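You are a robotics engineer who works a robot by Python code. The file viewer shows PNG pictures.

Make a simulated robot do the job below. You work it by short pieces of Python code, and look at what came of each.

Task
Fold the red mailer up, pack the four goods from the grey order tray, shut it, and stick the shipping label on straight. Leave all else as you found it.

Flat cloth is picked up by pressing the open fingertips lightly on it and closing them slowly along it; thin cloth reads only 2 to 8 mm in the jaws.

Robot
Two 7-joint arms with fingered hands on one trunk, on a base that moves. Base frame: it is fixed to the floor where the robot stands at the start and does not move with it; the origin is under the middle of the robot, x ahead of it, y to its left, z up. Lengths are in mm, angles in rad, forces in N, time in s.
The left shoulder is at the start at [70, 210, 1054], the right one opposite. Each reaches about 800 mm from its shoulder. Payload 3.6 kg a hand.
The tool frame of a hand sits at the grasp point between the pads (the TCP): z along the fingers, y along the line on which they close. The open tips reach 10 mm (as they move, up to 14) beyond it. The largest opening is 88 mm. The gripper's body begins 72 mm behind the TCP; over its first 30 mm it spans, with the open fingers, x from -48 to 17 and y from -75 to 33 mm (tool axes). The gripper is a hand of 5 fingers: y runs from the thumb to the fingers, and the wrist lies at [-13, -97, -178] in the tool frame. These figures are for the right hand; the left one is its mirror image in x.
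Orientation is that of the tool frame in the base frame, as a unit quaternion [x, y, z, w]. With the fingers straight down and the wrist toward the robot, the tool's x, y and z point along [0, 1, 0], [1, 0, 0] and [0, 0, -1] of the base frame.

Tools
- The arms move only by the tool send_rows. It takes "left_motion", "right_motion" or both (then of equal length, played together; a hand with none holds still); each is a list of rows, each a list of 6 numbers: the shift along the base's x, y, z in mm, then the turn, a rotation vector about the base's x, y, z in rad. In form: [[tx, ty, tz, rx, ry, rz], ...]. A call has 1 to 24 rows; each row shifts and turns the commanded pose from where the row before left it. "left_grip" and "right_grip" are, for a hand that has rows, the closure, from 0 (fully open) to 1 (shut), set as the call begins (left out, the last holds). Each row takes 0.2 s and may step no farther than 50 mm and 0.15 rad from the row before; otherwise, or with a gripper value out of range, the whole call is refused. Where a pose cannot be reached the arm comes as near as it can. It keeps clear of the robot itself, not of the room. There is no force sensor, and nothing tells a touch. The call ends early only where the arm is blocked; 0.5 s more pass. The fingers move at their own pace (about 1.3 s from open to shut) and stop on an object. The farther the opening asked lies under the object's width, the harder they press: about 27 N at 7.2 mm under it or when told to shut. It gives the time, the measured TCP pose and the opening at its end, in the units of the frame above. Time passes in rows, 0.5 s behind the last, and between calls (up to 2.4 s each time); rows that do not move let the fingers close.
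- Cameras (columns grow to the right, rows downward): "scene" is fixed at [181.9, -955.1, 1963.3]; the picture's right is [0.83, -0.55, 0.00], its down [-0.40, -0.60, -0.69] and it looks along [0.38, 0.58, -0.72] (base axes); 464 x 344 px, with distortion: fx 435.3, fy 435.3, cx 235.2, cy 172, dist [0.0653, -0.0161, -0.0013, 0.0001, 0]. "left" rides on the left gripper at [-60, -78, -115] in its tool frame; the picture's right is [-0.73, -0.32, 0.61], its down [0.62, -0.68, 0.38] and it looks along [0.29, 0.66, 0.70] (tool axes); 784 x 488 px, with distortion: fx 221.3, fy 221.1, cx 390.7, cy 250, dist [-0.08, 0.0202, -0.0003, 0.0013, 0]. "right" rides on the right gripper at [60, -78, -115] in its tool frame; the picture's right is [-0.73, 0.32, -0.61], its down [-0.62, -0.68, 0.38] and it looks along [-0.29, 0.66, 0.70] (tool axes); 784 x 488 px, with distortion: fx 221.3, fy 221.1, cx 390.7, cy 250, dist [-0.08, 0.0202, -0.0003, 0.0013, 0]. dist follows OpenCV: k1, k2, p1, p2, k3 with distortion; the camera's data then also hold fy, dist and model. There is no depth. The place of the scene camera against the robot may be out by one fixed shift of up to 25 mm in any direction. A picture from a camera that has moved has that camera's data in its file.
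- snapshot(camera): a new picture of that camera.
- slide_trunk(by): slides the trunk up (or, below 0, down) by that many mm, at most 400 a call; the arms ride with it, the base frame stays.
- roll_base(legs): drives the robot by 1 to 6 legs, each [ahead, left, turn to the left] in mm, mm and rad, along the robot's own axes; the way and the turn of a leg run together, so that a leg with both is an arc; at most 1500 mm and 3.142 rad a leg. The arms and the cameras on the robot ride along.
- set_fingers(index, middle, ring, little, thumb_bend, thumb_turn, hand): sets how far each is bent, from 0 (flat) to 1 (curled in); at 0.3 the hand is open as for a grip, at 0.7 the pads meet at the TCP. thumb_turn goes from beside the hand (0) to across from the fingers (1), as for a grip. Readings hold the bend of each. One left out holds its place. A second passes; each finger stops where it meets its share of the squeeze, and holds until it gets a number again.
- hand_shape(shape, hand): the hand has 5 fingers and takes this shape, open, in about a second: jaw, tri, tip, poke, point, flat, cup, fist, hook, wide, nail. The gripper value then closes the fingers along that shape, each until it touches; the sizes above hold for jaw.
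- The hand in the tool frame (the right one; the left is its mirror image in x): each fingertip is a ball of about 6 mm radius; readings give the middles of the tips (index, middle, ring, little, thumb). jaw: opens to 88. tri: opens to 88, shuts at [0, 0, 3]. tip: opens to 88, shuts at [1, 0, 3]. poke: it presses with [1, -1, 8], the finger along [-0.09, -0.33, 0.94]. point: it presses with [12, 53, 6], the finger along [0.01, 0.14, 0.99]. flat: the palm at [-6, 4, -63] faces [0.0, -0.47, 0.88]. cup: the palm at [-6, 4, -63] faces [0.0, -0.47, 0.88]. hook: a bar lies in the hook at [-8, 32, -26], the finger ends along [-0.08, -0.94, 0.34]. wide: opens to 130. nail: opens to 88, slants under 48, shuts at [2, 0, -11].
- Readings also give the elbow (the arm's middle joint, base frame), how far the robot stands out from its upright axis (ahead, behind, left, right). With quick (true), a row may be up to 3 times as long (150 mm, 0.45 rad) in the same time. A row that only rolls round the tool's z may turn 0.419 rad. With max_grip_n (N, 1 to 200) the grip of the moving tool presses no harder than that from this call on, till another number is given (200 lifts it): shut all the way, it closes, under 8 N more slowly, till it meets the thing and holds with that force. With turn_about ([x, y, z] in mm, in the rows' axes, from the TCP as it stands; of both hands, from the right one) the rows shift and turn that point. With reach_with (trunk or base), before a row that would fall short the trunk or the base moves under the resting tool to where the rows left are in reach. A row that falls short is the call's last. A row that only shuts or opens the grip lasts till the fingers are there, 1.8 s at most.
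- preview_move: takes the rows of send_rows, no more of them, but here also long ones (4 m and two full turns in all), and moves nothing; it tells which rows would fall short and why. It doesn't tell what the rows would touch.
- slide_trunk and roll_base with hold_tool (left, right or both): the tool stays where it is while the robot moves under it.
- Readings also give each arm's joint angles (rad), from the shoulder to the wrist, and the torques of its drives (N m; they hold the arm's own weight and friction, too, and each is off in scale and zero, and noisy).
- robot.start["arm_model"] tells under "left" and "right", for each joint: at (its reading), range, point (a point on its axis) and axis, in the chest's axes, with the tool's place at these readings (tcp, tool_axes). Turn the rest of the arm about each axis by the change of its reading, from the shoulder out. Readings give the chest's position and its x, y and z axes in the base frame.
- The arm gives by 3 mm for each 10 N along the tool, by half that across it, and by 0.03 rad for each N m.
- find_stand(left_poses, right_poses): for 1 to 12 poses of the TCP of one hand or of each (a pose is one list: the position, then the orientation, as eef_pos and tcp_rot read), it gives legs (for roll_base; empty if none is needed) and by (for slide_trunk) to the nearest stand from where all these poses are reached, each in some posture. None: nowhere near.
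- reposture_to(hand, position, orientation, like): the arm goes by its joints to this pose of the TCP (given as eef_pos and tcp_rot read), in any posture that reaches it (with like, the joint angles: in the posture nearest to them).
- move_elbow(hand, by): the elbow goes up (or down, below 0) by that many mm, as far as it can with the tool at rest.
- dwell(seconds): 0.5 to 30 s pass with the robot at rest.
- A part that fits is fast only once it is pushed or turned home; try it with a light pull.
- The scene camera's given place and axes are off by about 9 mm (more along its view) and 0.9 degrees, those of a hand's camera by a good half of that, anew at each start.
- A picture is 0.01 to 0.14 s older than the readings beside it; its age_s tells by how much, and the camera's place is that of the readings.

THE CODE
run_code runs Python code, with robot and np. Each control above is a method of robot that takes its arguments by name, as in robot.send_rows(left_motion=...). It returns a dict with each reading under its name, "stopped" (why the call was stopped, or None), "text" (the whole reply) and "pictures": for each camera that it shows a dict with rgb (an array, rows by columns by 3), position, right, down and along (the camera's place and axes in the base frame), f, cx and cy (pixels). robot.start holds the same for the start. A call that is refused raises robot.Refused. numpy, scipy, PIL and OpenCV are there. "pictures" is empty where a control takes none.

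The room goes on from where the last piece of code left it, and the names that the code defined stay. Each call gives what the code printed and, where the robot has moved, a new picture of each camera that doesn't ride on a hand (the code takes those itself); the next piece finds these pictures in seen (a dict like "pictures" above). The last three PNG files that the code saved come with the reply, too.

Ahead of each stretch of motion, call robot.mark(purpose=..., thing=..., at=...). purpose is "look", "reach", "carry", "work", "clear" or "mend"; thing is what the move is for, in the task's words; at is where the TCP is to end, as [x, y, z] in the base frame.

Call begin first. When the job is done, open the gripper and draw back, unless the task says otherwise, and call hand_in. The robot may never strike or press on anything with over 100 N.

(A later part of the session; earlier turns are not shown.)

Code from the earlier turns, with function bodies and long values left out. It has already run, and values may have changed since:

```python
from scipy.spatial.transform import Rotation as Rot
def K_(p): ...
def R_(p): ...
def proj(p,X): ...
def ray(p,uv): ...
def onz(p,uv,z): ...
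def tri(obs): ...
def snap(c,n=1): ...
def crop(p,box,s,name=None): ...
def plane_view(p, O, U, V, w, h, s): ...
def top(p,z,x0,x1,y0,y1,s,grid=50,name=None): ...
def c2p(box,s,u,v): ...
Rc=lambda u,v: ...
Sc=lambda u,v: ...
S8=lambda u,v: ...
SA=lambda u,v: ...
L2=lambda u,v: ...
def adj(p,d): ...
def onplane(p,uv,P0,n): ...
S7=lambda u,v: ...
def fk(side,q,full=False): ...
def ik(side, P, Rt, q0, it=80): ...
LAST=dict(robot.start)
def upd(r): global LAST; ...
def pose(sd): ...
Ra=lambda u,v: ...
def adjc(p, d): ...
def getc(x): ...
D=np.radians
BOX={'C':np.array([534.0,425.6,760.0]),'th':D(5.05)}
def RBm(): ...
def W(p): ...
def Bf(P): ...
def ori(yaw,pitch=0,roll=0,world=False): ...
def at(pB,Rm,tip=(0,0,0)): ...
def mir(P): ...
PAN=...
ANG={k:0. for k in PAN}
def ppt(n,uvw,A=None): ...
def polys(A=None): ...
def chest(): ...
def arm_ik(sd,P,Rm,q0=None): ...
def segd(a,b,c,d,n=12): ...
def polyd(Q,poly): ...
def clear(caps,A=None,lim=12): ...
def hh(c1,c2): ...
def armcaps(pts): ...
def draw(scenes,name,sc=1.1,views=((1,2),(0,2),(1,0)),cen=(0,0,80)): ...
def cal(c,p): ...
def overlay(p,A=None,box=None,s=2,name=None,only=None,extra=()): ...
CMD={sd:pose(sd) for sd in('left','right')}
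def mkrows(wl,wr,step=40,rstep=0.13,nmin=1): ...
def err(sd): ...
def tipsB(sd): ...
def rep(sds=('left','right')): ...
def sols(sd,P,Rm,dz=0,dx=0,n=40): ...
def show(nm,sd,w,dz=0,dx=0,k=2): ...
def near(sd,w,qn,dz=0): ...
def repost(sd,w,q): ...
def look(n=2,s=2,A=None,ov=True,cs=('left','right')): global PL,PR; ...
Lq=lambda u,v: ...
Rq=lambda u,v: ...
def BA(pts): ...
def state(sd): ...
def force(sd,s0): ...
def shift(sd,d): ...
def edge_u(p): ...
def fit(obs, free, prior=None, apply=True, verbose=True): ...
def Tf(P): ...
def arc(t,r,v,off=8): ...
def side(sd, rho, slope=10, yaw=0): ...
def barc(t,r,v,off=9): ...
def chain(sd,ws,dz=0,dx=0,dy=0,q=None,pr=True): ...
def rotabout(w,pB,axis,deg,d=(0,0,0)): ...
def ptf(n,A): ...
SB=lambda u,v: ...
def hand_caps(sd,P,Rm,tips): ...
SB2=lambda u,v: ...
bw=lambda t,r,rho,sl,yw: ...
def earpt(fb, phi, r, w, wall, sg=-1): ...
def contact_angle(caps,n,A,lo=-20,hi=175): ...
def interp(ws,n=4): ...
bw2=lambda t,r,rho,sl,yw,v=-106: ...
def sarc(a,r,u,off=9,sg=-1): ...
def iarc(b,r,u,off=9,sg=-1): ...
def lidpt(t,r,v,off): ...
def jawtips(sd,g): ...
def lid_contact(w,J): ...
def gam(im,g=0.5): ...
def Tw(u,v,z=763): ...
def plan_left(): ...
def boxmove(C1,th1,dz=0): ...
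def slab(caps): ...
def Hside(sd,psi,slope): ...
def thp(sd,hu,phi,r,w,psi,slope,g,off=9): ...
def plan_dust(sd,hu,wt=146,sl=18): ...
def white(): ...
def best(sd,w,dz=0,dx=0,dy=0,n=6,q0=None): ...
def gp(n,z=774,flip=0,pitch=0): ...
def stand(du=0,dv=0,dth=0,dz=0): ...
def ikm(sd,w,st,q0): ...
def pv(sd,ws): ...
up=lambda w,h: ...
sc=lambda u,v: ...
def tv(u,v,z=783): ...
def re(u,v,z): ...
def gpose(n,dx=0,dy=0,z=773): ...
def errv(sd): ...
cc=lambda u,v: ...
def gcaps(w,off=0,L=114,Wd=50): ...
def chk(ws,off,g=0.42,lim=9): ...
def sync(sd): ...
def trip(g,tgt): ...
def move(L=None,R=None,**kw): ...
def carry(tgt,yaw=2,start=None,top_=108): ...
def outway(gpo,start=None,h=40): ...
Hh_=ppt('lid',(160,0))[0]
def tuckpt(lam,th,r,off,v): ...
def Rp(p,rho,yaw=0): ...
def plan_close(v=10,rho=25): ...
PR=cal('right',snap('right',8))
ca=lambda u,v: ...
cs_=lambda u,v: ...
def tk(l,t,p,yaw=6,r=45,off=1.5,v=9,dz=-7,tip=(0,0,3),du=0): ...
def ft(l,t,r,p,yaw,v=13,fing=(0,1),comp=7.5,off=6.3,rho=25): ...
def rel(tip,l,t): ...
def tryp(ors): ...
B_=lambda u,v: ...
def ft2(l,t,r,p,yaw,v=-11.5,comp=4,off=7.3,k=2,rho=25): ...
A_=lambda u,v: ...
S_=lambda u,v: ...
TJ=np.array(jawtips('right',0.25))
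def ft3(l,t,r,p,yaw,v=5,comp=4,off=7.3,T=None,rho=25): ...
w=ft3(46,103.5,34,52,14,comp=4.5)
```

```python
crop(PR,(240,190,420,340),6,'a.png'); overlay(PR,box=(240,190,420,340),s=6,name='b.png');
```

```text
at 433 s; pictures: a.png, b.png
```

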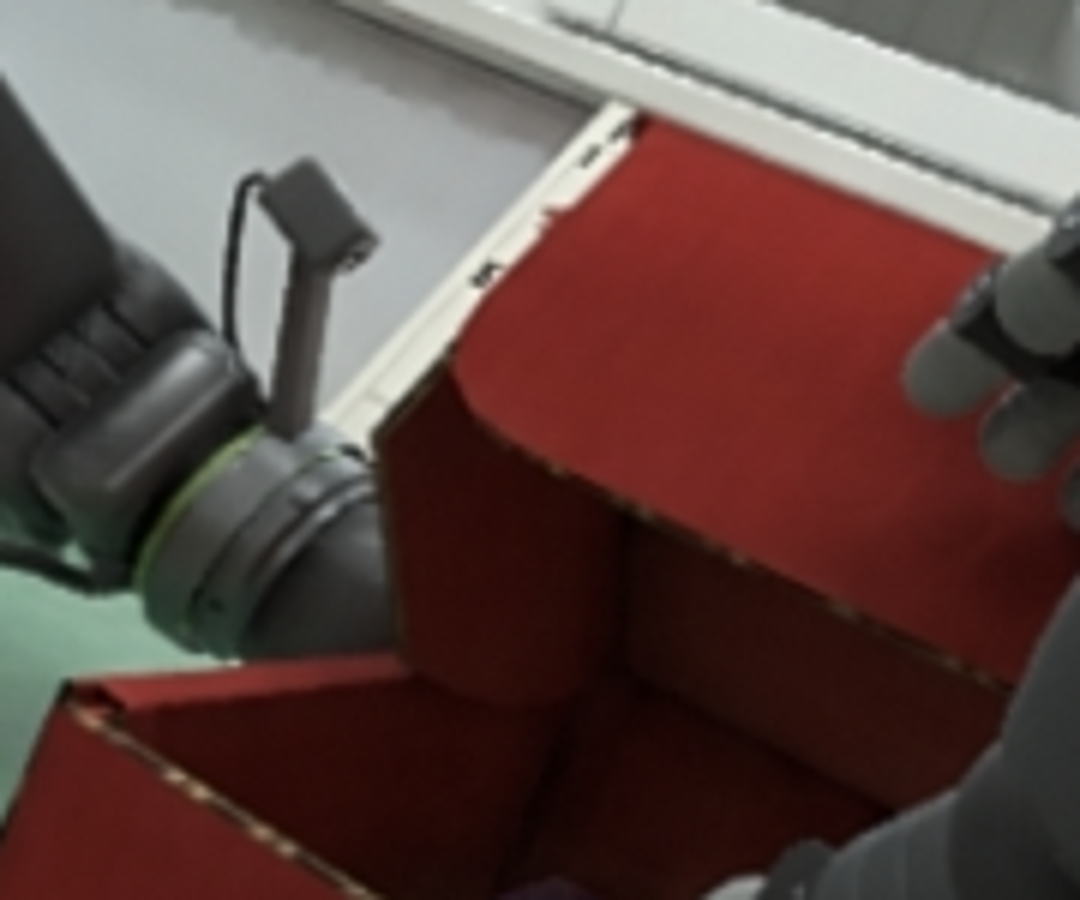

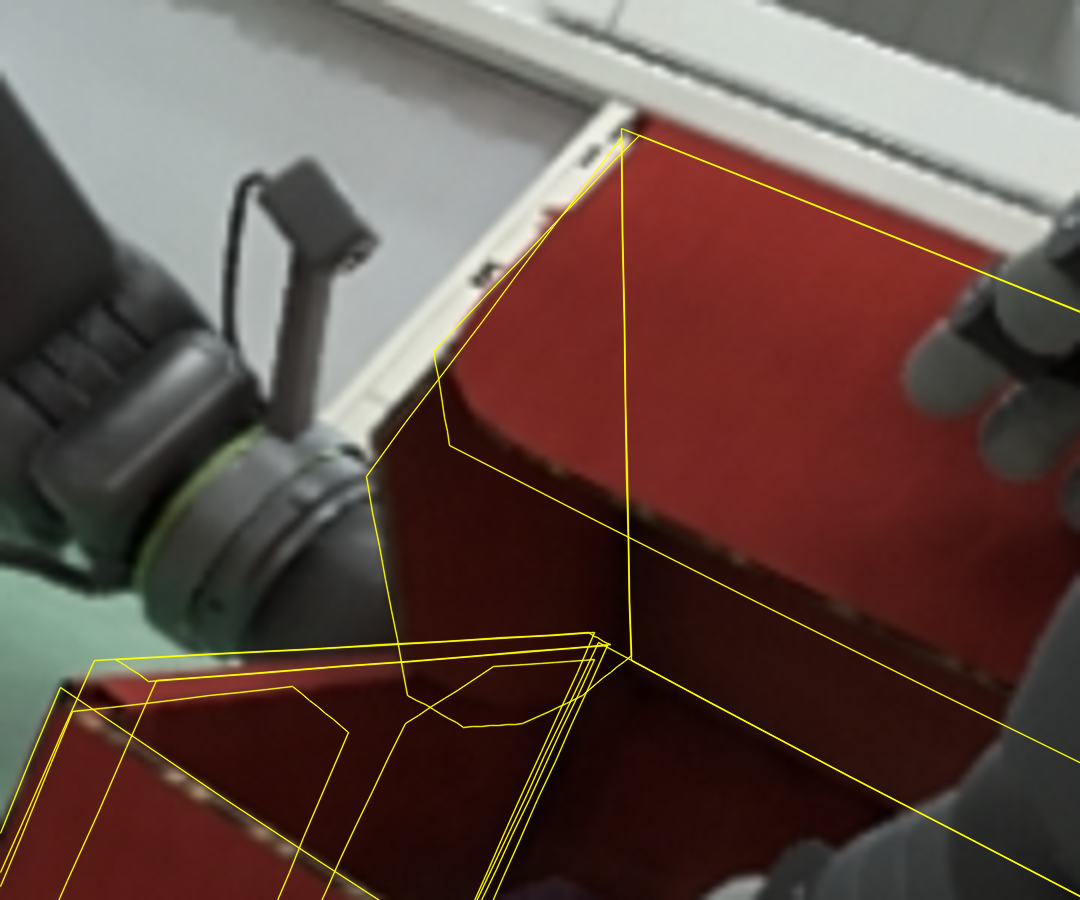

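```python
A_=lambda u,v:c2p((240,190,420,340),6,u,v)
obs=[(PR,A_(655,122),'tuck',(321,110)),(PR,A_(376,436),'duL',(288,183)),(PR,A_(490,428),'tuck',(391,96))]
fit(obs,['lid','tuck','duL'],apply=True)
lam=ANG['lid']-2.6; print([rel(t,lam,ANG['tuck']).round(1).tolist() for t in tipsB('right')[:4]])
print([j['range'] for j in robot.start['arm_model']['left']['joints']] if 'joints' in robot.start['arm_model']['left'] else robot.start['arm_model']['left'].keys())
def rollL(deg,cB=(94,0,57),base=None):
    P,Rm=base or CMD['left']; Q=Rot.from_rotvec(RBm()@np.array([0,-D(deg),0])).as_matrix(); c=W(cB)
    return (c+Q@(P-c),Q@Rm)
wl=[rollL(a) for a in (7,14,21,28,35)]
chain('left',wl,pr=True); print(pv('left',wl)[:200])
for w in wl: print([Bf(w[0]+w[1]@np.array(t)).round().tolist() for t in LAST['left_fingertips']], clear(hand_caps('left',*w,LAST['left_fingertips']),dict(ANG,lid=60),lim=1))
```

```text
{'lid': 46.0, 'tuck': 108.1, 'duL': 86.7} res [1.2 0.1 0.8]
[[41.8, 25.1, 28.5], [41.7, 17.2, 17.2], [40.8, 11.8, 3.8], [36.8, 13.0, -13.0]]
dict_keys(['at', 'range', 'point', 'axis', 'slides', 'tcp', 'tool_axes'])
[ 0.42  0.4  -0.82  0.82  2.43 -1.09 -0.65] err 0.0 0.0 mg 0.32 elb [-111. -536.] 1017.0 wr [ 115. -579.] 836.0
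[ 0.42  0.37 -0.79  0.77  2.44 -1.13 -0.8 ] err 0.0 0.0 mg 0.28 elb [-110. -545.] 1014.0 wr [ 114. -579.] 828.0
[ 0.42  0.33 -0.75  0.7   2.44 -1.18 -0.95] err 0.0 0.0 mg 0.23 elb [-106. -554.] 1013.0 wr [ 113. -579.] 821.0
[ 0.44  0.29 -0.72  0.61  2.45 -1.24 -1.11] err 0.0 0.0 mg 0.17 elb [ -99. -565.] 1013.0 wr [ 114. -579.] 813.0
[ 0.48  0.24 -0.69  0.48  2.45 -1.32 -1.28] err 0.1 0.0 mg 0.1 elb [ -88. -580.] 1016.0 wr [ 115. -579.] 806.0
every row is in reach
left fingertips at the last pose, as now bent (base frame): [[614.0, -106.0, 819.0], [621.0, -102.0, 807.0], [629.0, -98.0, 797.0], [641.0, -79.0, 791.0], [509.0, -44.0, 877.0]]
[[92.0, 52.0, 57.0], [93.0, 55.0, 44.0], [96.0, 58.0, 30.0], [107.0, 74.0, 18.0], [35.0, 132.0, 152.0]] {('palm', 'back'): -6, ('t0', 'back'): -1, ('palm', 'eBL'): -3, ('palm', 'outL'): -2}
[[92.0, 52.0, 57.0], [95.0, 55.0, 44.0], [100.0, 58.0, 31.0], [111.0, 74.0, 20.0], [24.0, 132.0, 144.0]] {('palm', 'back'): -7, ('t0', 'back'): -1, ('palm', 'eBL'): -4, ('palm', 'outL'): -3}
[[92.0, 52.0, 57.0], [97.0, 55.0, 44.0], [103.0, 58.0, 31.0], [116.0, 74.0, 23.0], [14.0, 132.0, 135.0]] {('palm', 'back'): -8, ('f0', 'back'): 0, ('t0', 'back'): -1, ('palm', 'lid'): 1, ('palm', 'eBL'): -5, ('palm', 'outL'): -4}
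[[92.0, 52.0, 57.0], [98.0, 55.0, 44.0], [106.0, 58.0, 33.0], [120.0, 74.0, 25.0], [5.0, 132.0, 125.0]] {('palm', 'back'): -9, ('f0', 'back'): -1, ('t0', 'back'): -1, ('palm', 'lid'): 0, ('palm', 'eBL'): -6, ('palm', 'outL'): -5}
[[92.0, 52.0, 56.0], [100.0, 55.0, 45.0], [109.0, 58.0, 34.0], [123.0, 74.0, 29.0], [-3.0, 132.0, 113.0]] {('palm', 'back'): -9, ('f0', 'back'): -2, ('t0', 'back'): 0, ('palm', 'lid'): 0, ('palm', 'eBL'): -6, ('f0', 'eBL'): 1, ('palm', 'outL'): -6}
at 433 s; pictures: scene
```

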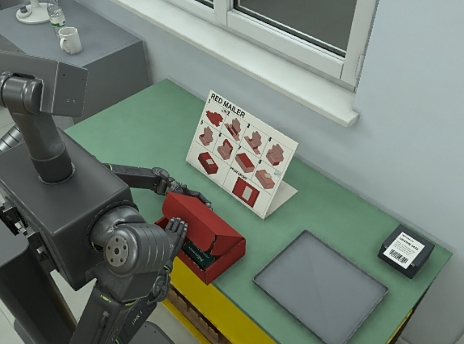

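```python
P,Rm=pose('left'); tl=lambda b:(W(b)-P)@Rm
pts=np.array([[-90,-39.1,-76],LAST['left_fingertips'][4],tl((27,115.2,142.4)),[-61,-62.6,-28.7],[10,-67,-7]]); print(pts.round(1))
c0=pts.mean(0); U_,S__,V_=np.linalg.svd(pts-c0); a=V_[2]*np.sign(V_[2][1]); print(a,S__)
xy=(pts-c0)@V_[:2].T; sol=np.linalg.lstsq(np.c_[2*xy,np.ones(5)],(xy**2).sum(1),rcond=None)[0]; cc=c0+sol[:2]@V_[:2]; print(cc,np.linalg.norm(pts-cc,axis=1))
e1=(pts[4]-cc); e1-=a*(e1@a); e1/=np.linalg.norm(e1); e2=np.cross(a,e1)
ang=np.degrees(np.arctan2((pts-cc)@e2,(pts-cc)@e1)); print(ang)
tb={0.12:[7.9,-59.6,-3.2],0.3:[0,-50,1],0.39:[0,-39.2,3],0.55:[0,-22,4],0.7:[0,-7,3]}
nl=np.array([np.cos(D(42.5)),0,np.sin(D(42.5))]); sl=np.array([-np.sin(D(42.5)),0,np.cos(D(42.5))])
for b,t in tb.items():
    for tu in (0.04,0.12,0.24,0.36):
        an=np.interp(tu,[.04,.12,.36,.51,1],ang)
        q=cc+Rot.from_rotvec(a*D(an)).apply(np.array(t)-cc); B=Bf(P+Rm@q)
        print(b,tu,B.round(),'s',round((B-Hh_)@sl),'off',round((B-Hh_)@nl))
```

```text
[[-90.  -39.1 -76. ]
 [-87.2 -45.9 -60.9]
 [-71.7 -56.8 -37.6]
 [-61.  -62.6 -28.7]
 [ 10.  -67.   -7. ]]
[-0.075  0.878  0.472] [97.852 23.942  1.394]
[ -3.106 -26.351 -84.947] [88.278 89.622 88.74  88.484 88.881]
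[-89.439 -78.656 -59.264 -49.579   0.   ]
0.12 0.04 [ 67. 135. 161.] s 76 off 42
0.12 0.12 [ 54. 125. 157.] s 81 off 30
0.12 0.24 [ 43. 117. 151.] s 84 off 18
0.12 0.36 [ 33. 110. 142.] s 85 off 5
0.3 0.04 [ 79. 131. 159.] s 66 off 50
0.3 0.12 [ 67. 121. 156.] s 73 off 39
0.3 0.24 [ 56. 113. 151.] s 76 off 27
0.3 0.36 [ 45. 105. 144.] s 78 off 15
0.39 0.04 [ 85. 123. 154.] s 59 off 51
0.39 0.12 [ 73. 113. 151.] s 65 off 40
0.39 0.24 [ 62. 105. 146.] s 68 off 29
0.39 0.36 [ 52.  98. 139.] s 70 off 17
0.55 0.04 [ 93. 111. 145.] s 46 off 51
0.55 0.12 [ 82. 102. 142.] s 52 off 41
0.55 0.24 [ 73.  95. 137.] s 55 off 31
0.55 0.36 [ 64.  89. 131.] s 56 off 19
0.7 0.04 [100. 101. 136.] s 35 off 50
0.7 0.12 [ 90.  93. 133.] s 39 off 40
0.7 0.24 [ 82.  87. 128.] s 42 off 31
0.7 0.36 [ 74.  82. 122.] s 43 off 21
at 433 s; pictures: none, as the robot has not moved
```

```python
robot.mark(purpose='reach',thing='lid of the red mailer',at=pose('left')[0].round().tolist())
r=upd(robot.set_fingers(hand='left',thumb_bend=0.3,thumb_turn=0.32)); rep()
B=tipsB('left')[4]; print(B,LAST['left_bend'],(B-Hh_)@sl,(B-Hh_)@nl); print(tipsB('right'))
look(1,2)
```

```text
left B [56.7 72.8 59.4] err [ 1.1  0.6 -0.3] [0.4 0.5 0. ] open 96.7 q [0.433, 0.436, -0.867, 0.881, 2.426, -1.054, -0.478]
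right B [-86.9  16.7 137.4] err [-1.8  0.   0.9] [-0.3 -0.3 -0.1] open 67.5 q [-0.747, 0.023, -0.377, 1.983, -0.703, 0.361, 0.693]
[ 41.8 105.  141.8] [0.38, 0.38, 0.36, 0.31, 0.37, 0.39] 78.76248657209774 10.822792176345642
[[ -64.1   28.7  167.8]
 [ -57.2   17.4  164.1]
 [ -51.9    3.6  160.4]
 [ -51.3  -12.8  166.4]
 [-107.9   12.3  104.2]]
at 435 s; pictures: scene, l.png, r.png
```

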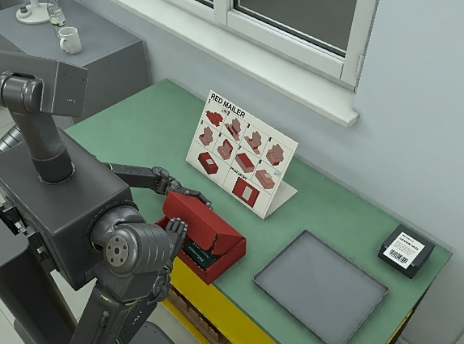

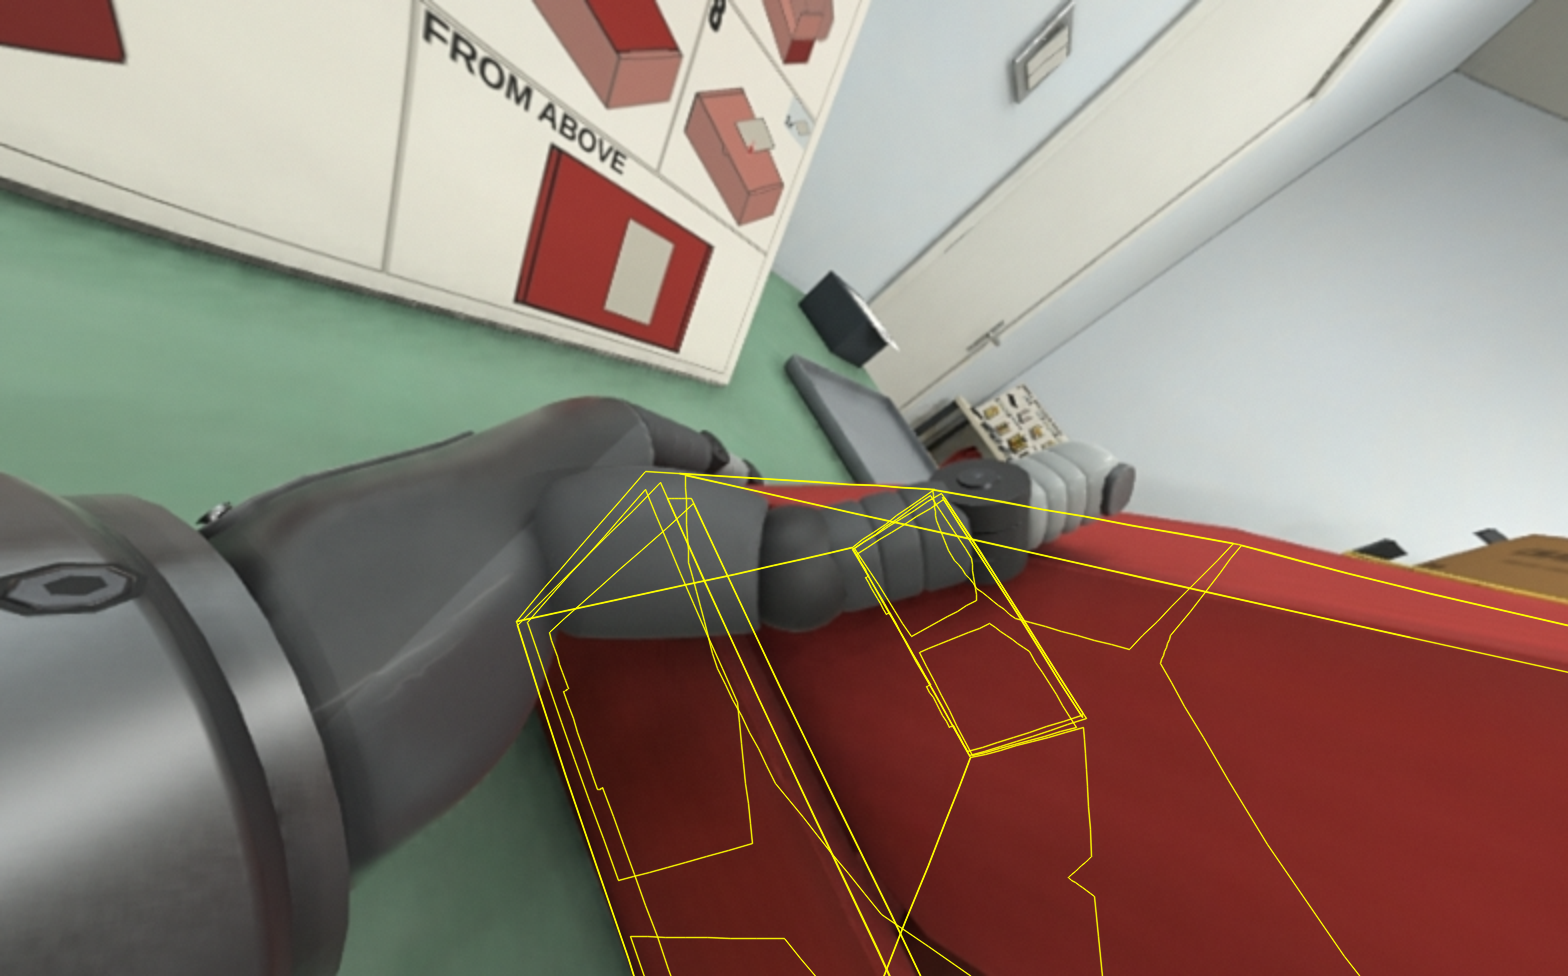

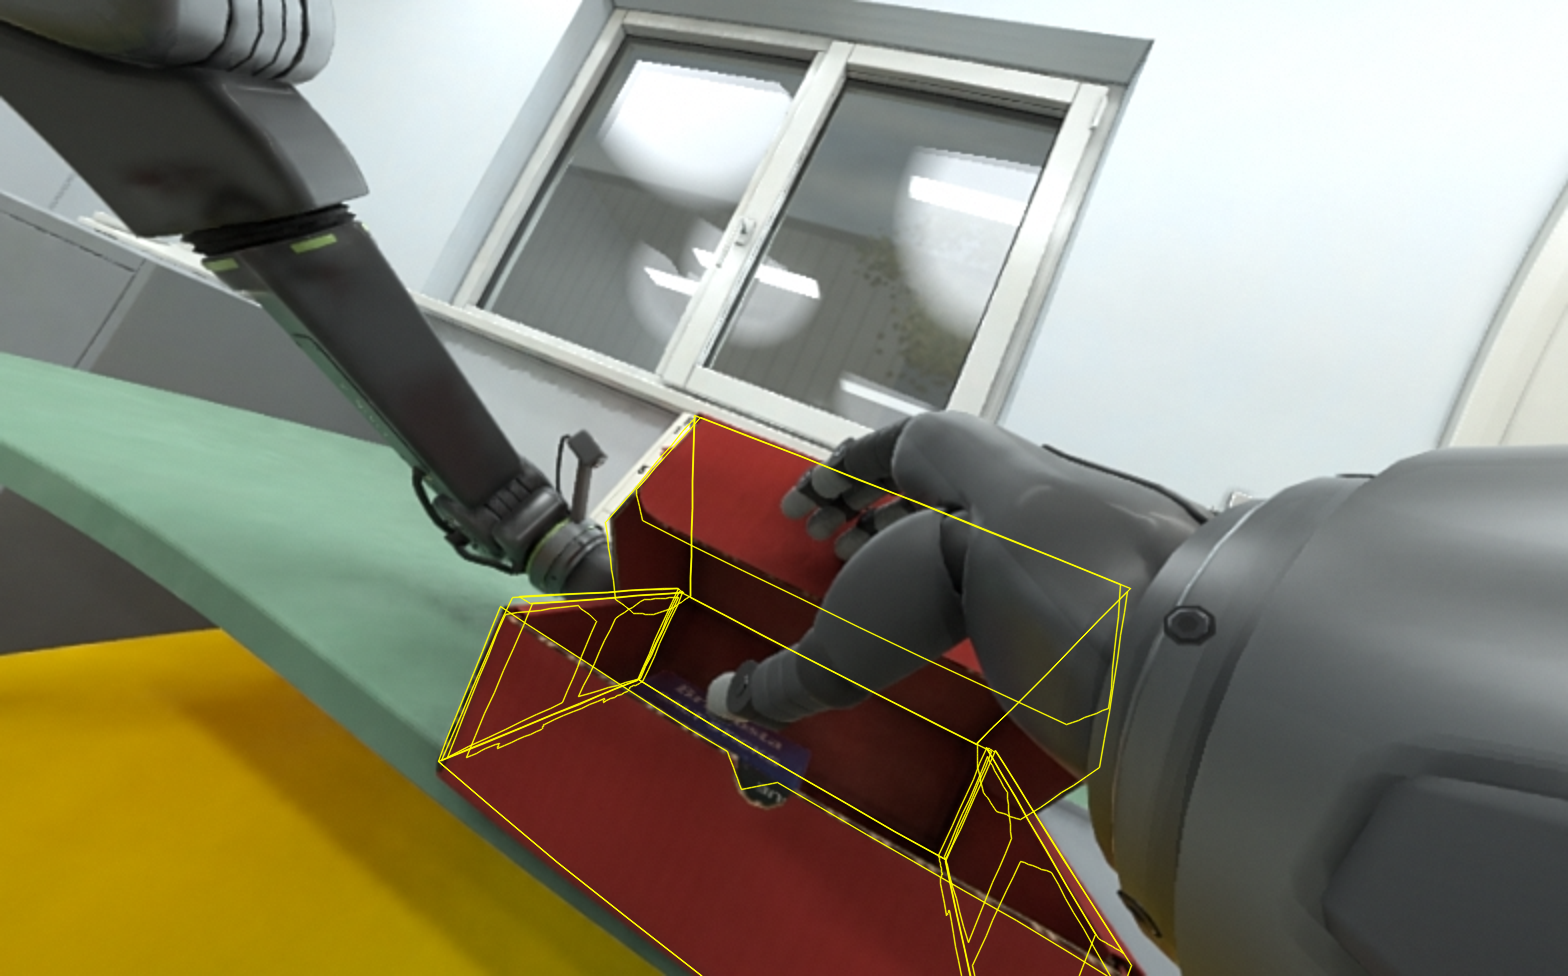

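```python
print(LAST['right_bend'],LAST['right_fingertips'])
L0=CMD['left']; thB=Bf(L0[0]+L0[1]@np.array(LAST['left_fingertips'][4]))
def lamL(al,off=10.5):
    w=rollL(al,base=L0); b=Bf(w[0]+w[1]@np.array(LAST['left_fingertips'][4]))-Hh_; rho=np.hypot(b[0],b[2])
    return np.degrees(np.arctan2(-b[0],b[2])+np.arcsin(off/rho))
print([(al,round(lamL(al),1)) for al in (0,5,10,15,20,25,30)])
Tn=np.array(LAST['right_fingertips'])
print(Bf(CMD['right'][0]).round(1),[Bf(ft3(43,t,43,52,14,comp=2.5,T=Tn)[0]).round(1) for t in (103,106)])
```

```text
[0.4, 0.4, 0.42, 0.4, 0.39, 0.99] [[5.0, 39.4, 3.5], [-8.8, 38.8, 3.1], [-23.6, 36.9, 0.4], [-35.6, 39.6, -12.1], [-0.6, -39.4, 3.5]]
[(0, np.float64(43.3)), (5, np.float64(49.5)), (10, np.float64(55.5)), (15, np.float64(61.5)), (20, np.float64(67.4)), (25, np.float64(73.2)), (30, np.float64(78.9))]
[-85.1  16.7 136.5] [array([-85.9,  18.1, 138.5]), array([-84.1,  18.1, 137.1])]
at 435 s; pictures: none, as the robot has not moved
```

```python
wR=ft3(52,103.5,43,51,15,comp=3,T=Tn,v=4); wL=rollL(8,base=L0)
robot.mark(purpose='work',thing='lid of the red mailer',at=wR[0].round().tolist())
move(L=[wL],R=[wR],step=6,nmin=4)
print(tipsB('right'), LAST['right_bend']); print(tipsB('left'),LAST['left_bend'])
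ANG['lid']=52+2.6; ANG['tuck']=103.5; ANG['duL']=89
look(2,2)
```

```text
left B [54.6 71.1 53.9] err [-1.  -1.1 -0.4] [ 0.5  0.3 -0.2] open 106.0 q [0.414, 0.403, -0.813, 0.836, 2.423, -1.087, -0.651]
right B [-99.1  17.1 116.2] err [-1.8  0.7  0.2] [-0.1 -0.5  0. ] open 67.5 q [-0.752, 0.017, -0.36, 1.918, -0.688, 0.421, 0.674]
[[ -76.2   29.6  146.3]
 [ -69.1   18.4  142.5]
 [ -64.     5.4  141.3]
 [ -62.5  -11.7  144.8]
 [-120.4   12.2   83.2]] [0.4, 0.4, 0.4, 0.4, 0.39, 0.99]
[[ 91.1  51.7  56.7]
 [ 92.5  53.7  43. ]
 [ 95.5  56.9  29.4]
 [104.1  73.8  18.1]
 [ 32.  112.9 141.7]] [0.38, 0.38, 0.36, 0.31, 0.15, 0.24]
at 436 s; pictures: scene, l.png, r.png
```

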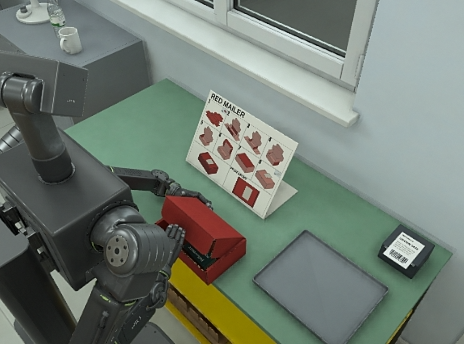

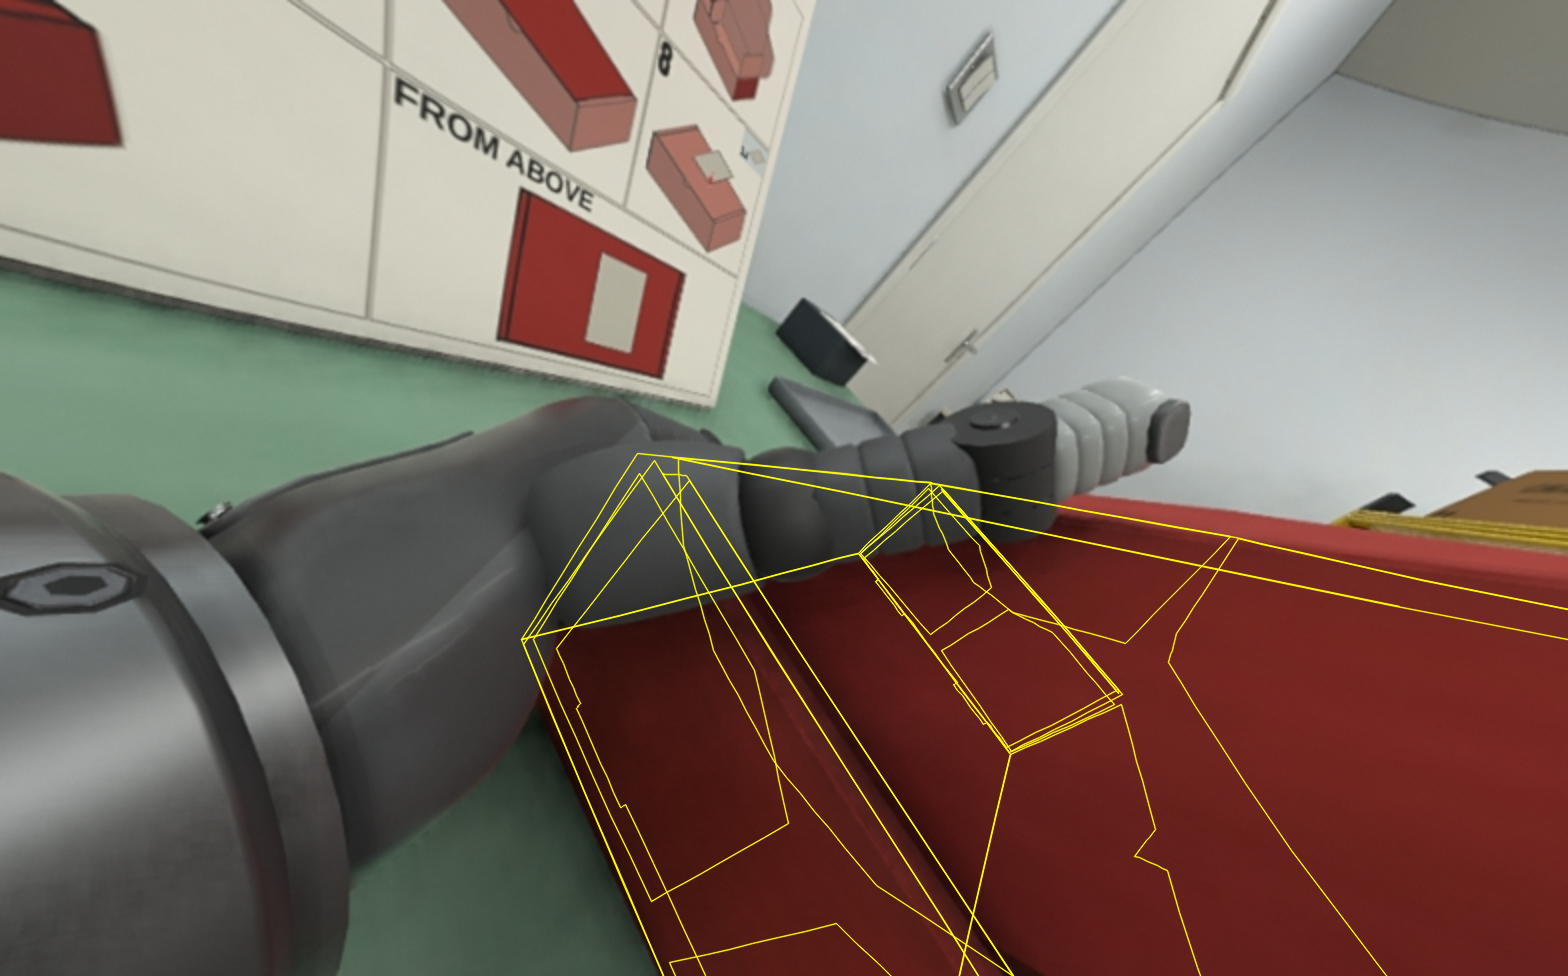

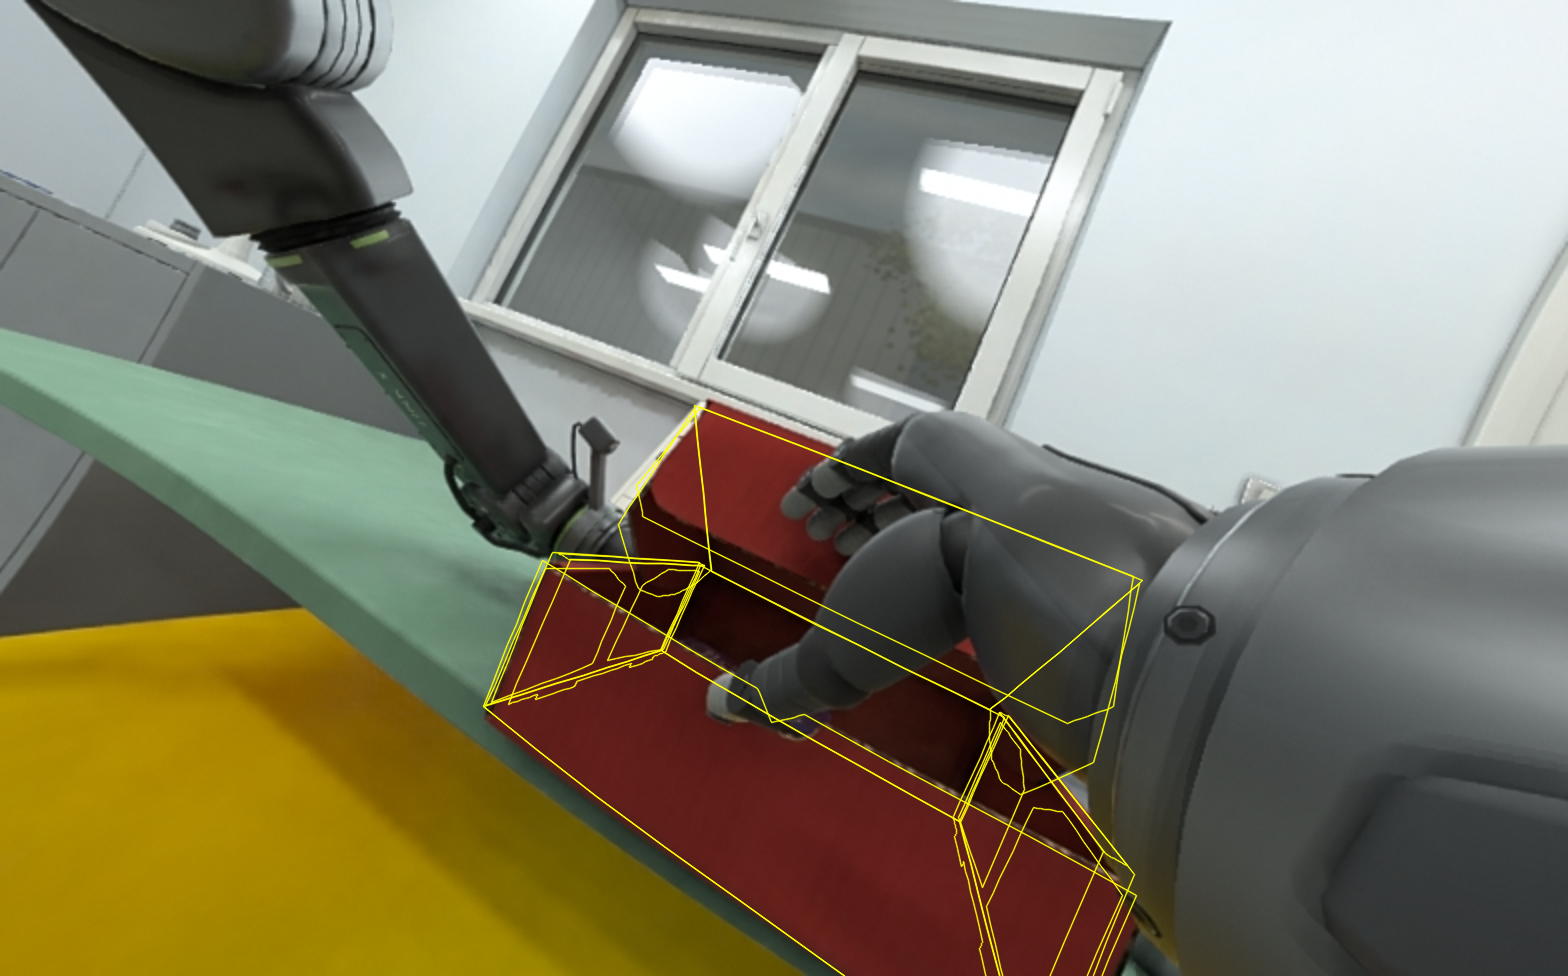

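```python
crop(PR,(225,190,425,375),5,'a.png'); crop(PR,(410,290,590,488),5,'b.png')
SS=cal('scene',snap('scene',4)); crop(SS,(150,160,270,295),8,'s.png')
```

```text
at 436 s; pictures: a.png, b.png, s.png
```

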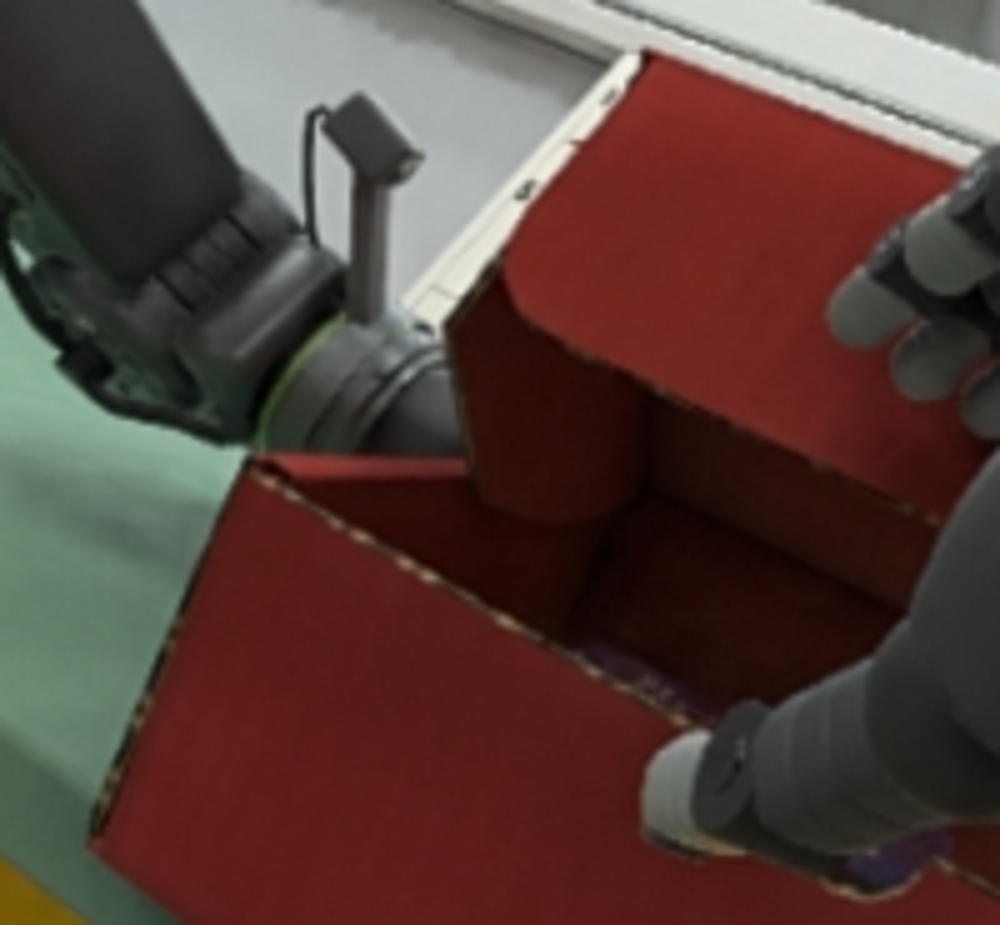

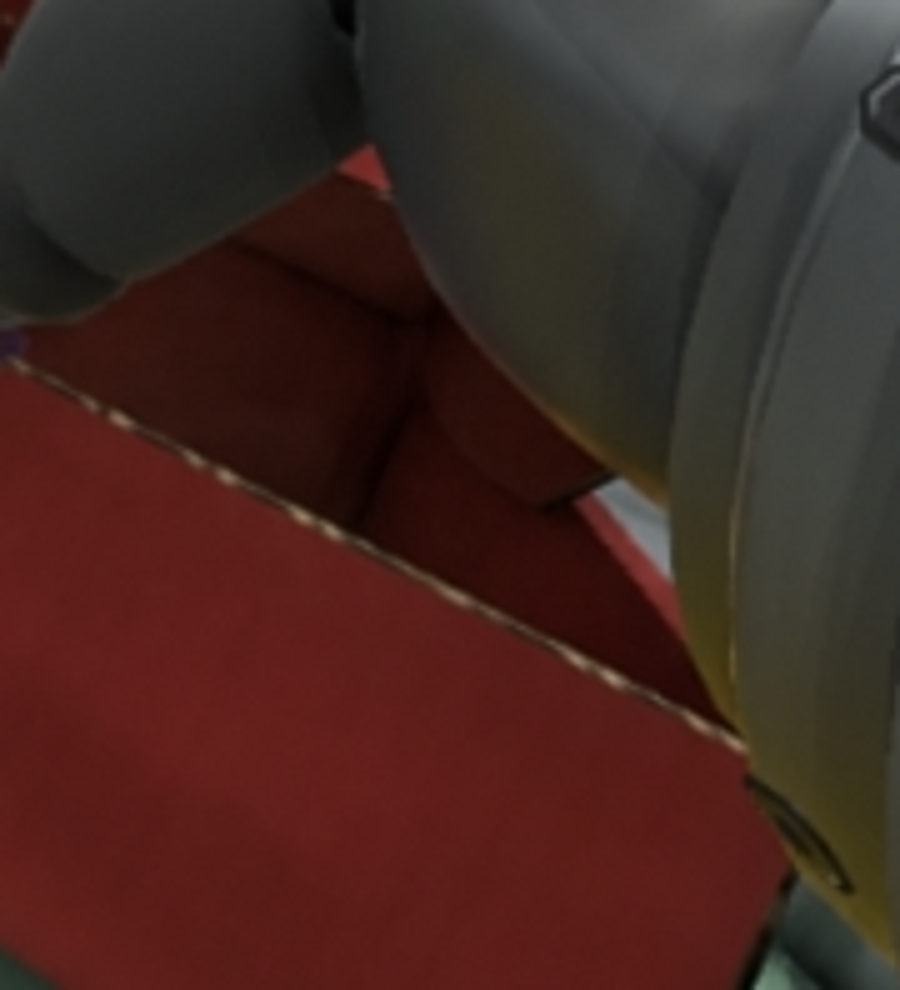

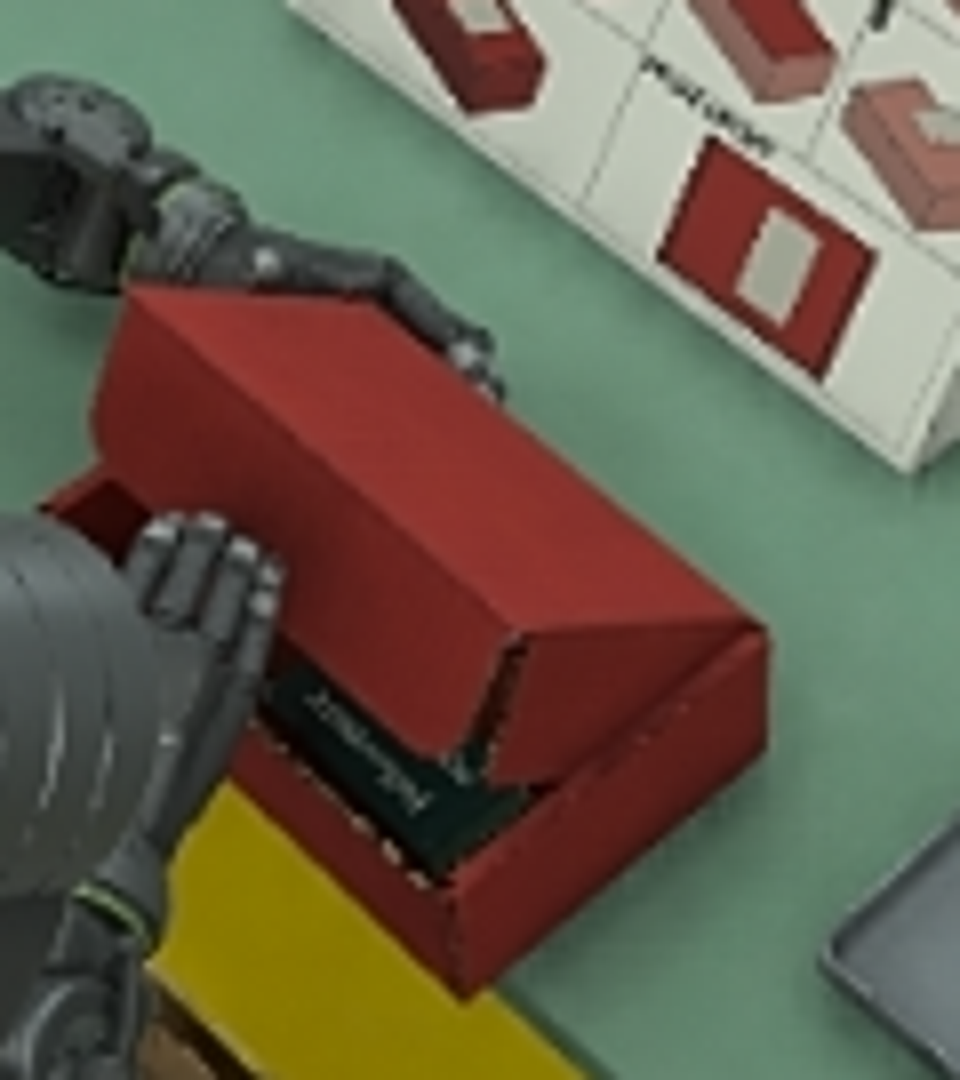

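```python
print(PAN['front'])
A_=lambda u,v:c2p((225,190,425,375),5,u,v); B_=lambda u,v:c2p((410,290,590,488),5,u,v); S_=lambda u,v:c2p((150,160,270,295),8,u,v)
fp=np.array(PAN['front'][3]); u0,u1=fp[:,0].max(),fp[:,0].min(); vm=fp[:,1].max()
obs=[(PR,A_(250,458),'front',(u1,vm)),(PR,A_(92,845),'front',(u0+3,vm)),(PR,A_(653,55),'tuck',(321,110)),(PR,A_(447,325),'duL',(288,183)),(PR,A_(478,495),'duL',(228,184)),(PR,A_(530,322),'tuck',(391,96)),(PR,B_(545,505),'duR',(228,-184)),(PR,A_(940,862),'front',(u1,-12))]
obsS=[(SS,S_(128,285),'lid',(321,114)),(SS,S_(515,633),'lid',(321,-114)),(SS,S_(452,885),'front',(u1,-vm)),(SS,S_(435,755),'tuck',(391,-96)),(SS,S_(40,510),'front',(u1,vm))]
fit(obs,['lid','tuck','duL','x','y','th'],apply=False)
fit(obs,['lid','tuck','duL','x','y','th','z'],apply=False)
fit(obsS,['lid','tuck','x','y','th'],apply=False)
fit(obs+obsS,['lid','tuck','duL','x','y','th'],apply=False)
```

```text
('base', (-83.5, 0), (0, 1), [(-83.5, -124.5), (-83.5, 124.5), (-159, 124.5), (-159, 10), (-150, 0), (-159, -10), (-159, -124.5)])
{'lid': 51.1, 'tuck': 106.7, 'duL': 85.7, 'x': 533.7, 'y': -176.2, 'th': 10.6} res [1.3 0.8 2.8 0.4 1.  1.2 3.4 0.9]
{'lid': 51.6, 'tuck': 106.9, 'duL': 85.7, 'x': 532.4, 'y': -177.2, 'th': 10.4, 'z': 764.2} res [0.4 0.1 2.8 0.6 1.  0.8 2.8 1.1]
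{'lid': 53.3, 'tuck': 104.7, 'x': 536.9, 'y': -173.5, 'th': 11.0} res [0.8 0.4 0.5 0.6 0.6]
{'lid': 51.3, 'tuck': 106.3, 'duL': 85.7, 'x': 533.9, 'y': -176.1, 'th': 10.7} res [1.3 0.8 2.6 0.6 1.2 0.9 3.7 0.8 0.1 0.9 1.9 0.9 0.4]
at 436 s; pictures: none, as the robot has not moved
```

```python
oldC=BOX['C'].copy(); oldth=BOX['th']; piv=W((94,0,57))
fit(obs+obsS,['lid','tuck','duL','x','y','th'],apply=True)
lam=ANG['lid']-2.6; print([rel(t,lam,ANG['tuck']).round(1).tolist() for t in tipsB('right')[:4]]); print(tipsB('left'))
print(Bf(CMD['right'][0]).round(1),Bf(ft3(49,103.5,49,51,14,comp=2.5,T=TJ,v=9)[0]).round(1))
def rollL2(deg):
    P,Rm=L0; Q=Rot.from_rotvec(Rot.from_rotvec([0,0,oldth]).apply([0,-D(deg),0])).as_matrix()
    return (piv+Q@(P-piv),Q@Rm)
wR=ft3(54,103.5,48,51,14.5,comp=2.5,T=TJ,v=9); wL=rollL2(13)
robot.mark(purpose='work',thing='lid of the red mailer',at=wR[0].round().tolist())
move(L=[wL],R=[wR],step=6,nmin=4,max_grip_n=40)
print(tipsB('right'), LAST['right_bend']); print(tipsB('left'),LAST['left_bend'])
ANG['lid']=54+2.6; ANG['tuck']=105
look(2,2)
```

```text
{'lid': 51.3, 'tuck': 106.3, 'duL': 85.7, 'x': 533.9, 'y': -176.1, 'th': 10.7} res [1.3 0.8 2.6 0.6 1.2 0.9 3.7 0.8 0.1 0.9 1.9 0.9 0.4]
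[[51.4, 23.8, 35.3], [51.9, 16.0, 23.9], [51.0, 11.2, 10.8], [47.3, 11.7, -6.3]]
[[ 90.5  53.6  56.7]
 [ 92.   55.5  43. ]
 [ 95.1  58.6  29.4]
 [104.1  75.3  18.1]
 [ 32.9 116.1 141.7]]
[-98.6  22.6 116. ] [-98.4  20.6 117.5]
left B [55.7 73.2 51.6] err [-0.2 -1.6  0.6] [ 0.6  0.3 -0. ] open 102.8 q [0.408, 0.38, -0.784, 0.806, 2.419, -1.108, -0.754]
right B [-105.1   19.   105.8] err [-1.9 -1.3  0.6] [-0.4 -0.4  0.1] open 67.5 q [-0.749, 0.03, -0.349, 1.885, -0.679, 0.454, 0.67]
[[ -82.    31.4  135.8]
 [ -75.1   20.1  132. ]
 [ -68.8    7.7  130.4]
 [ -68.7  -10.   134.4]
 [-126.5   14.1   72.9]] [0.4, 0.4, 0.4, 0.4, 0.39, 0.99]
[[ 91.4  53.1  57.6]
 [ 94.1  55.1  44. ]
 [ 98.3  58.2  30.7]
 [109.4  74.5  21.1]
 [ 29.8 112.9 138.9]] [0.38, 0.38, 0.36, 0.31, 0.29, 0.23]
at 438 s; pictures: scene, l.png, r.png
```

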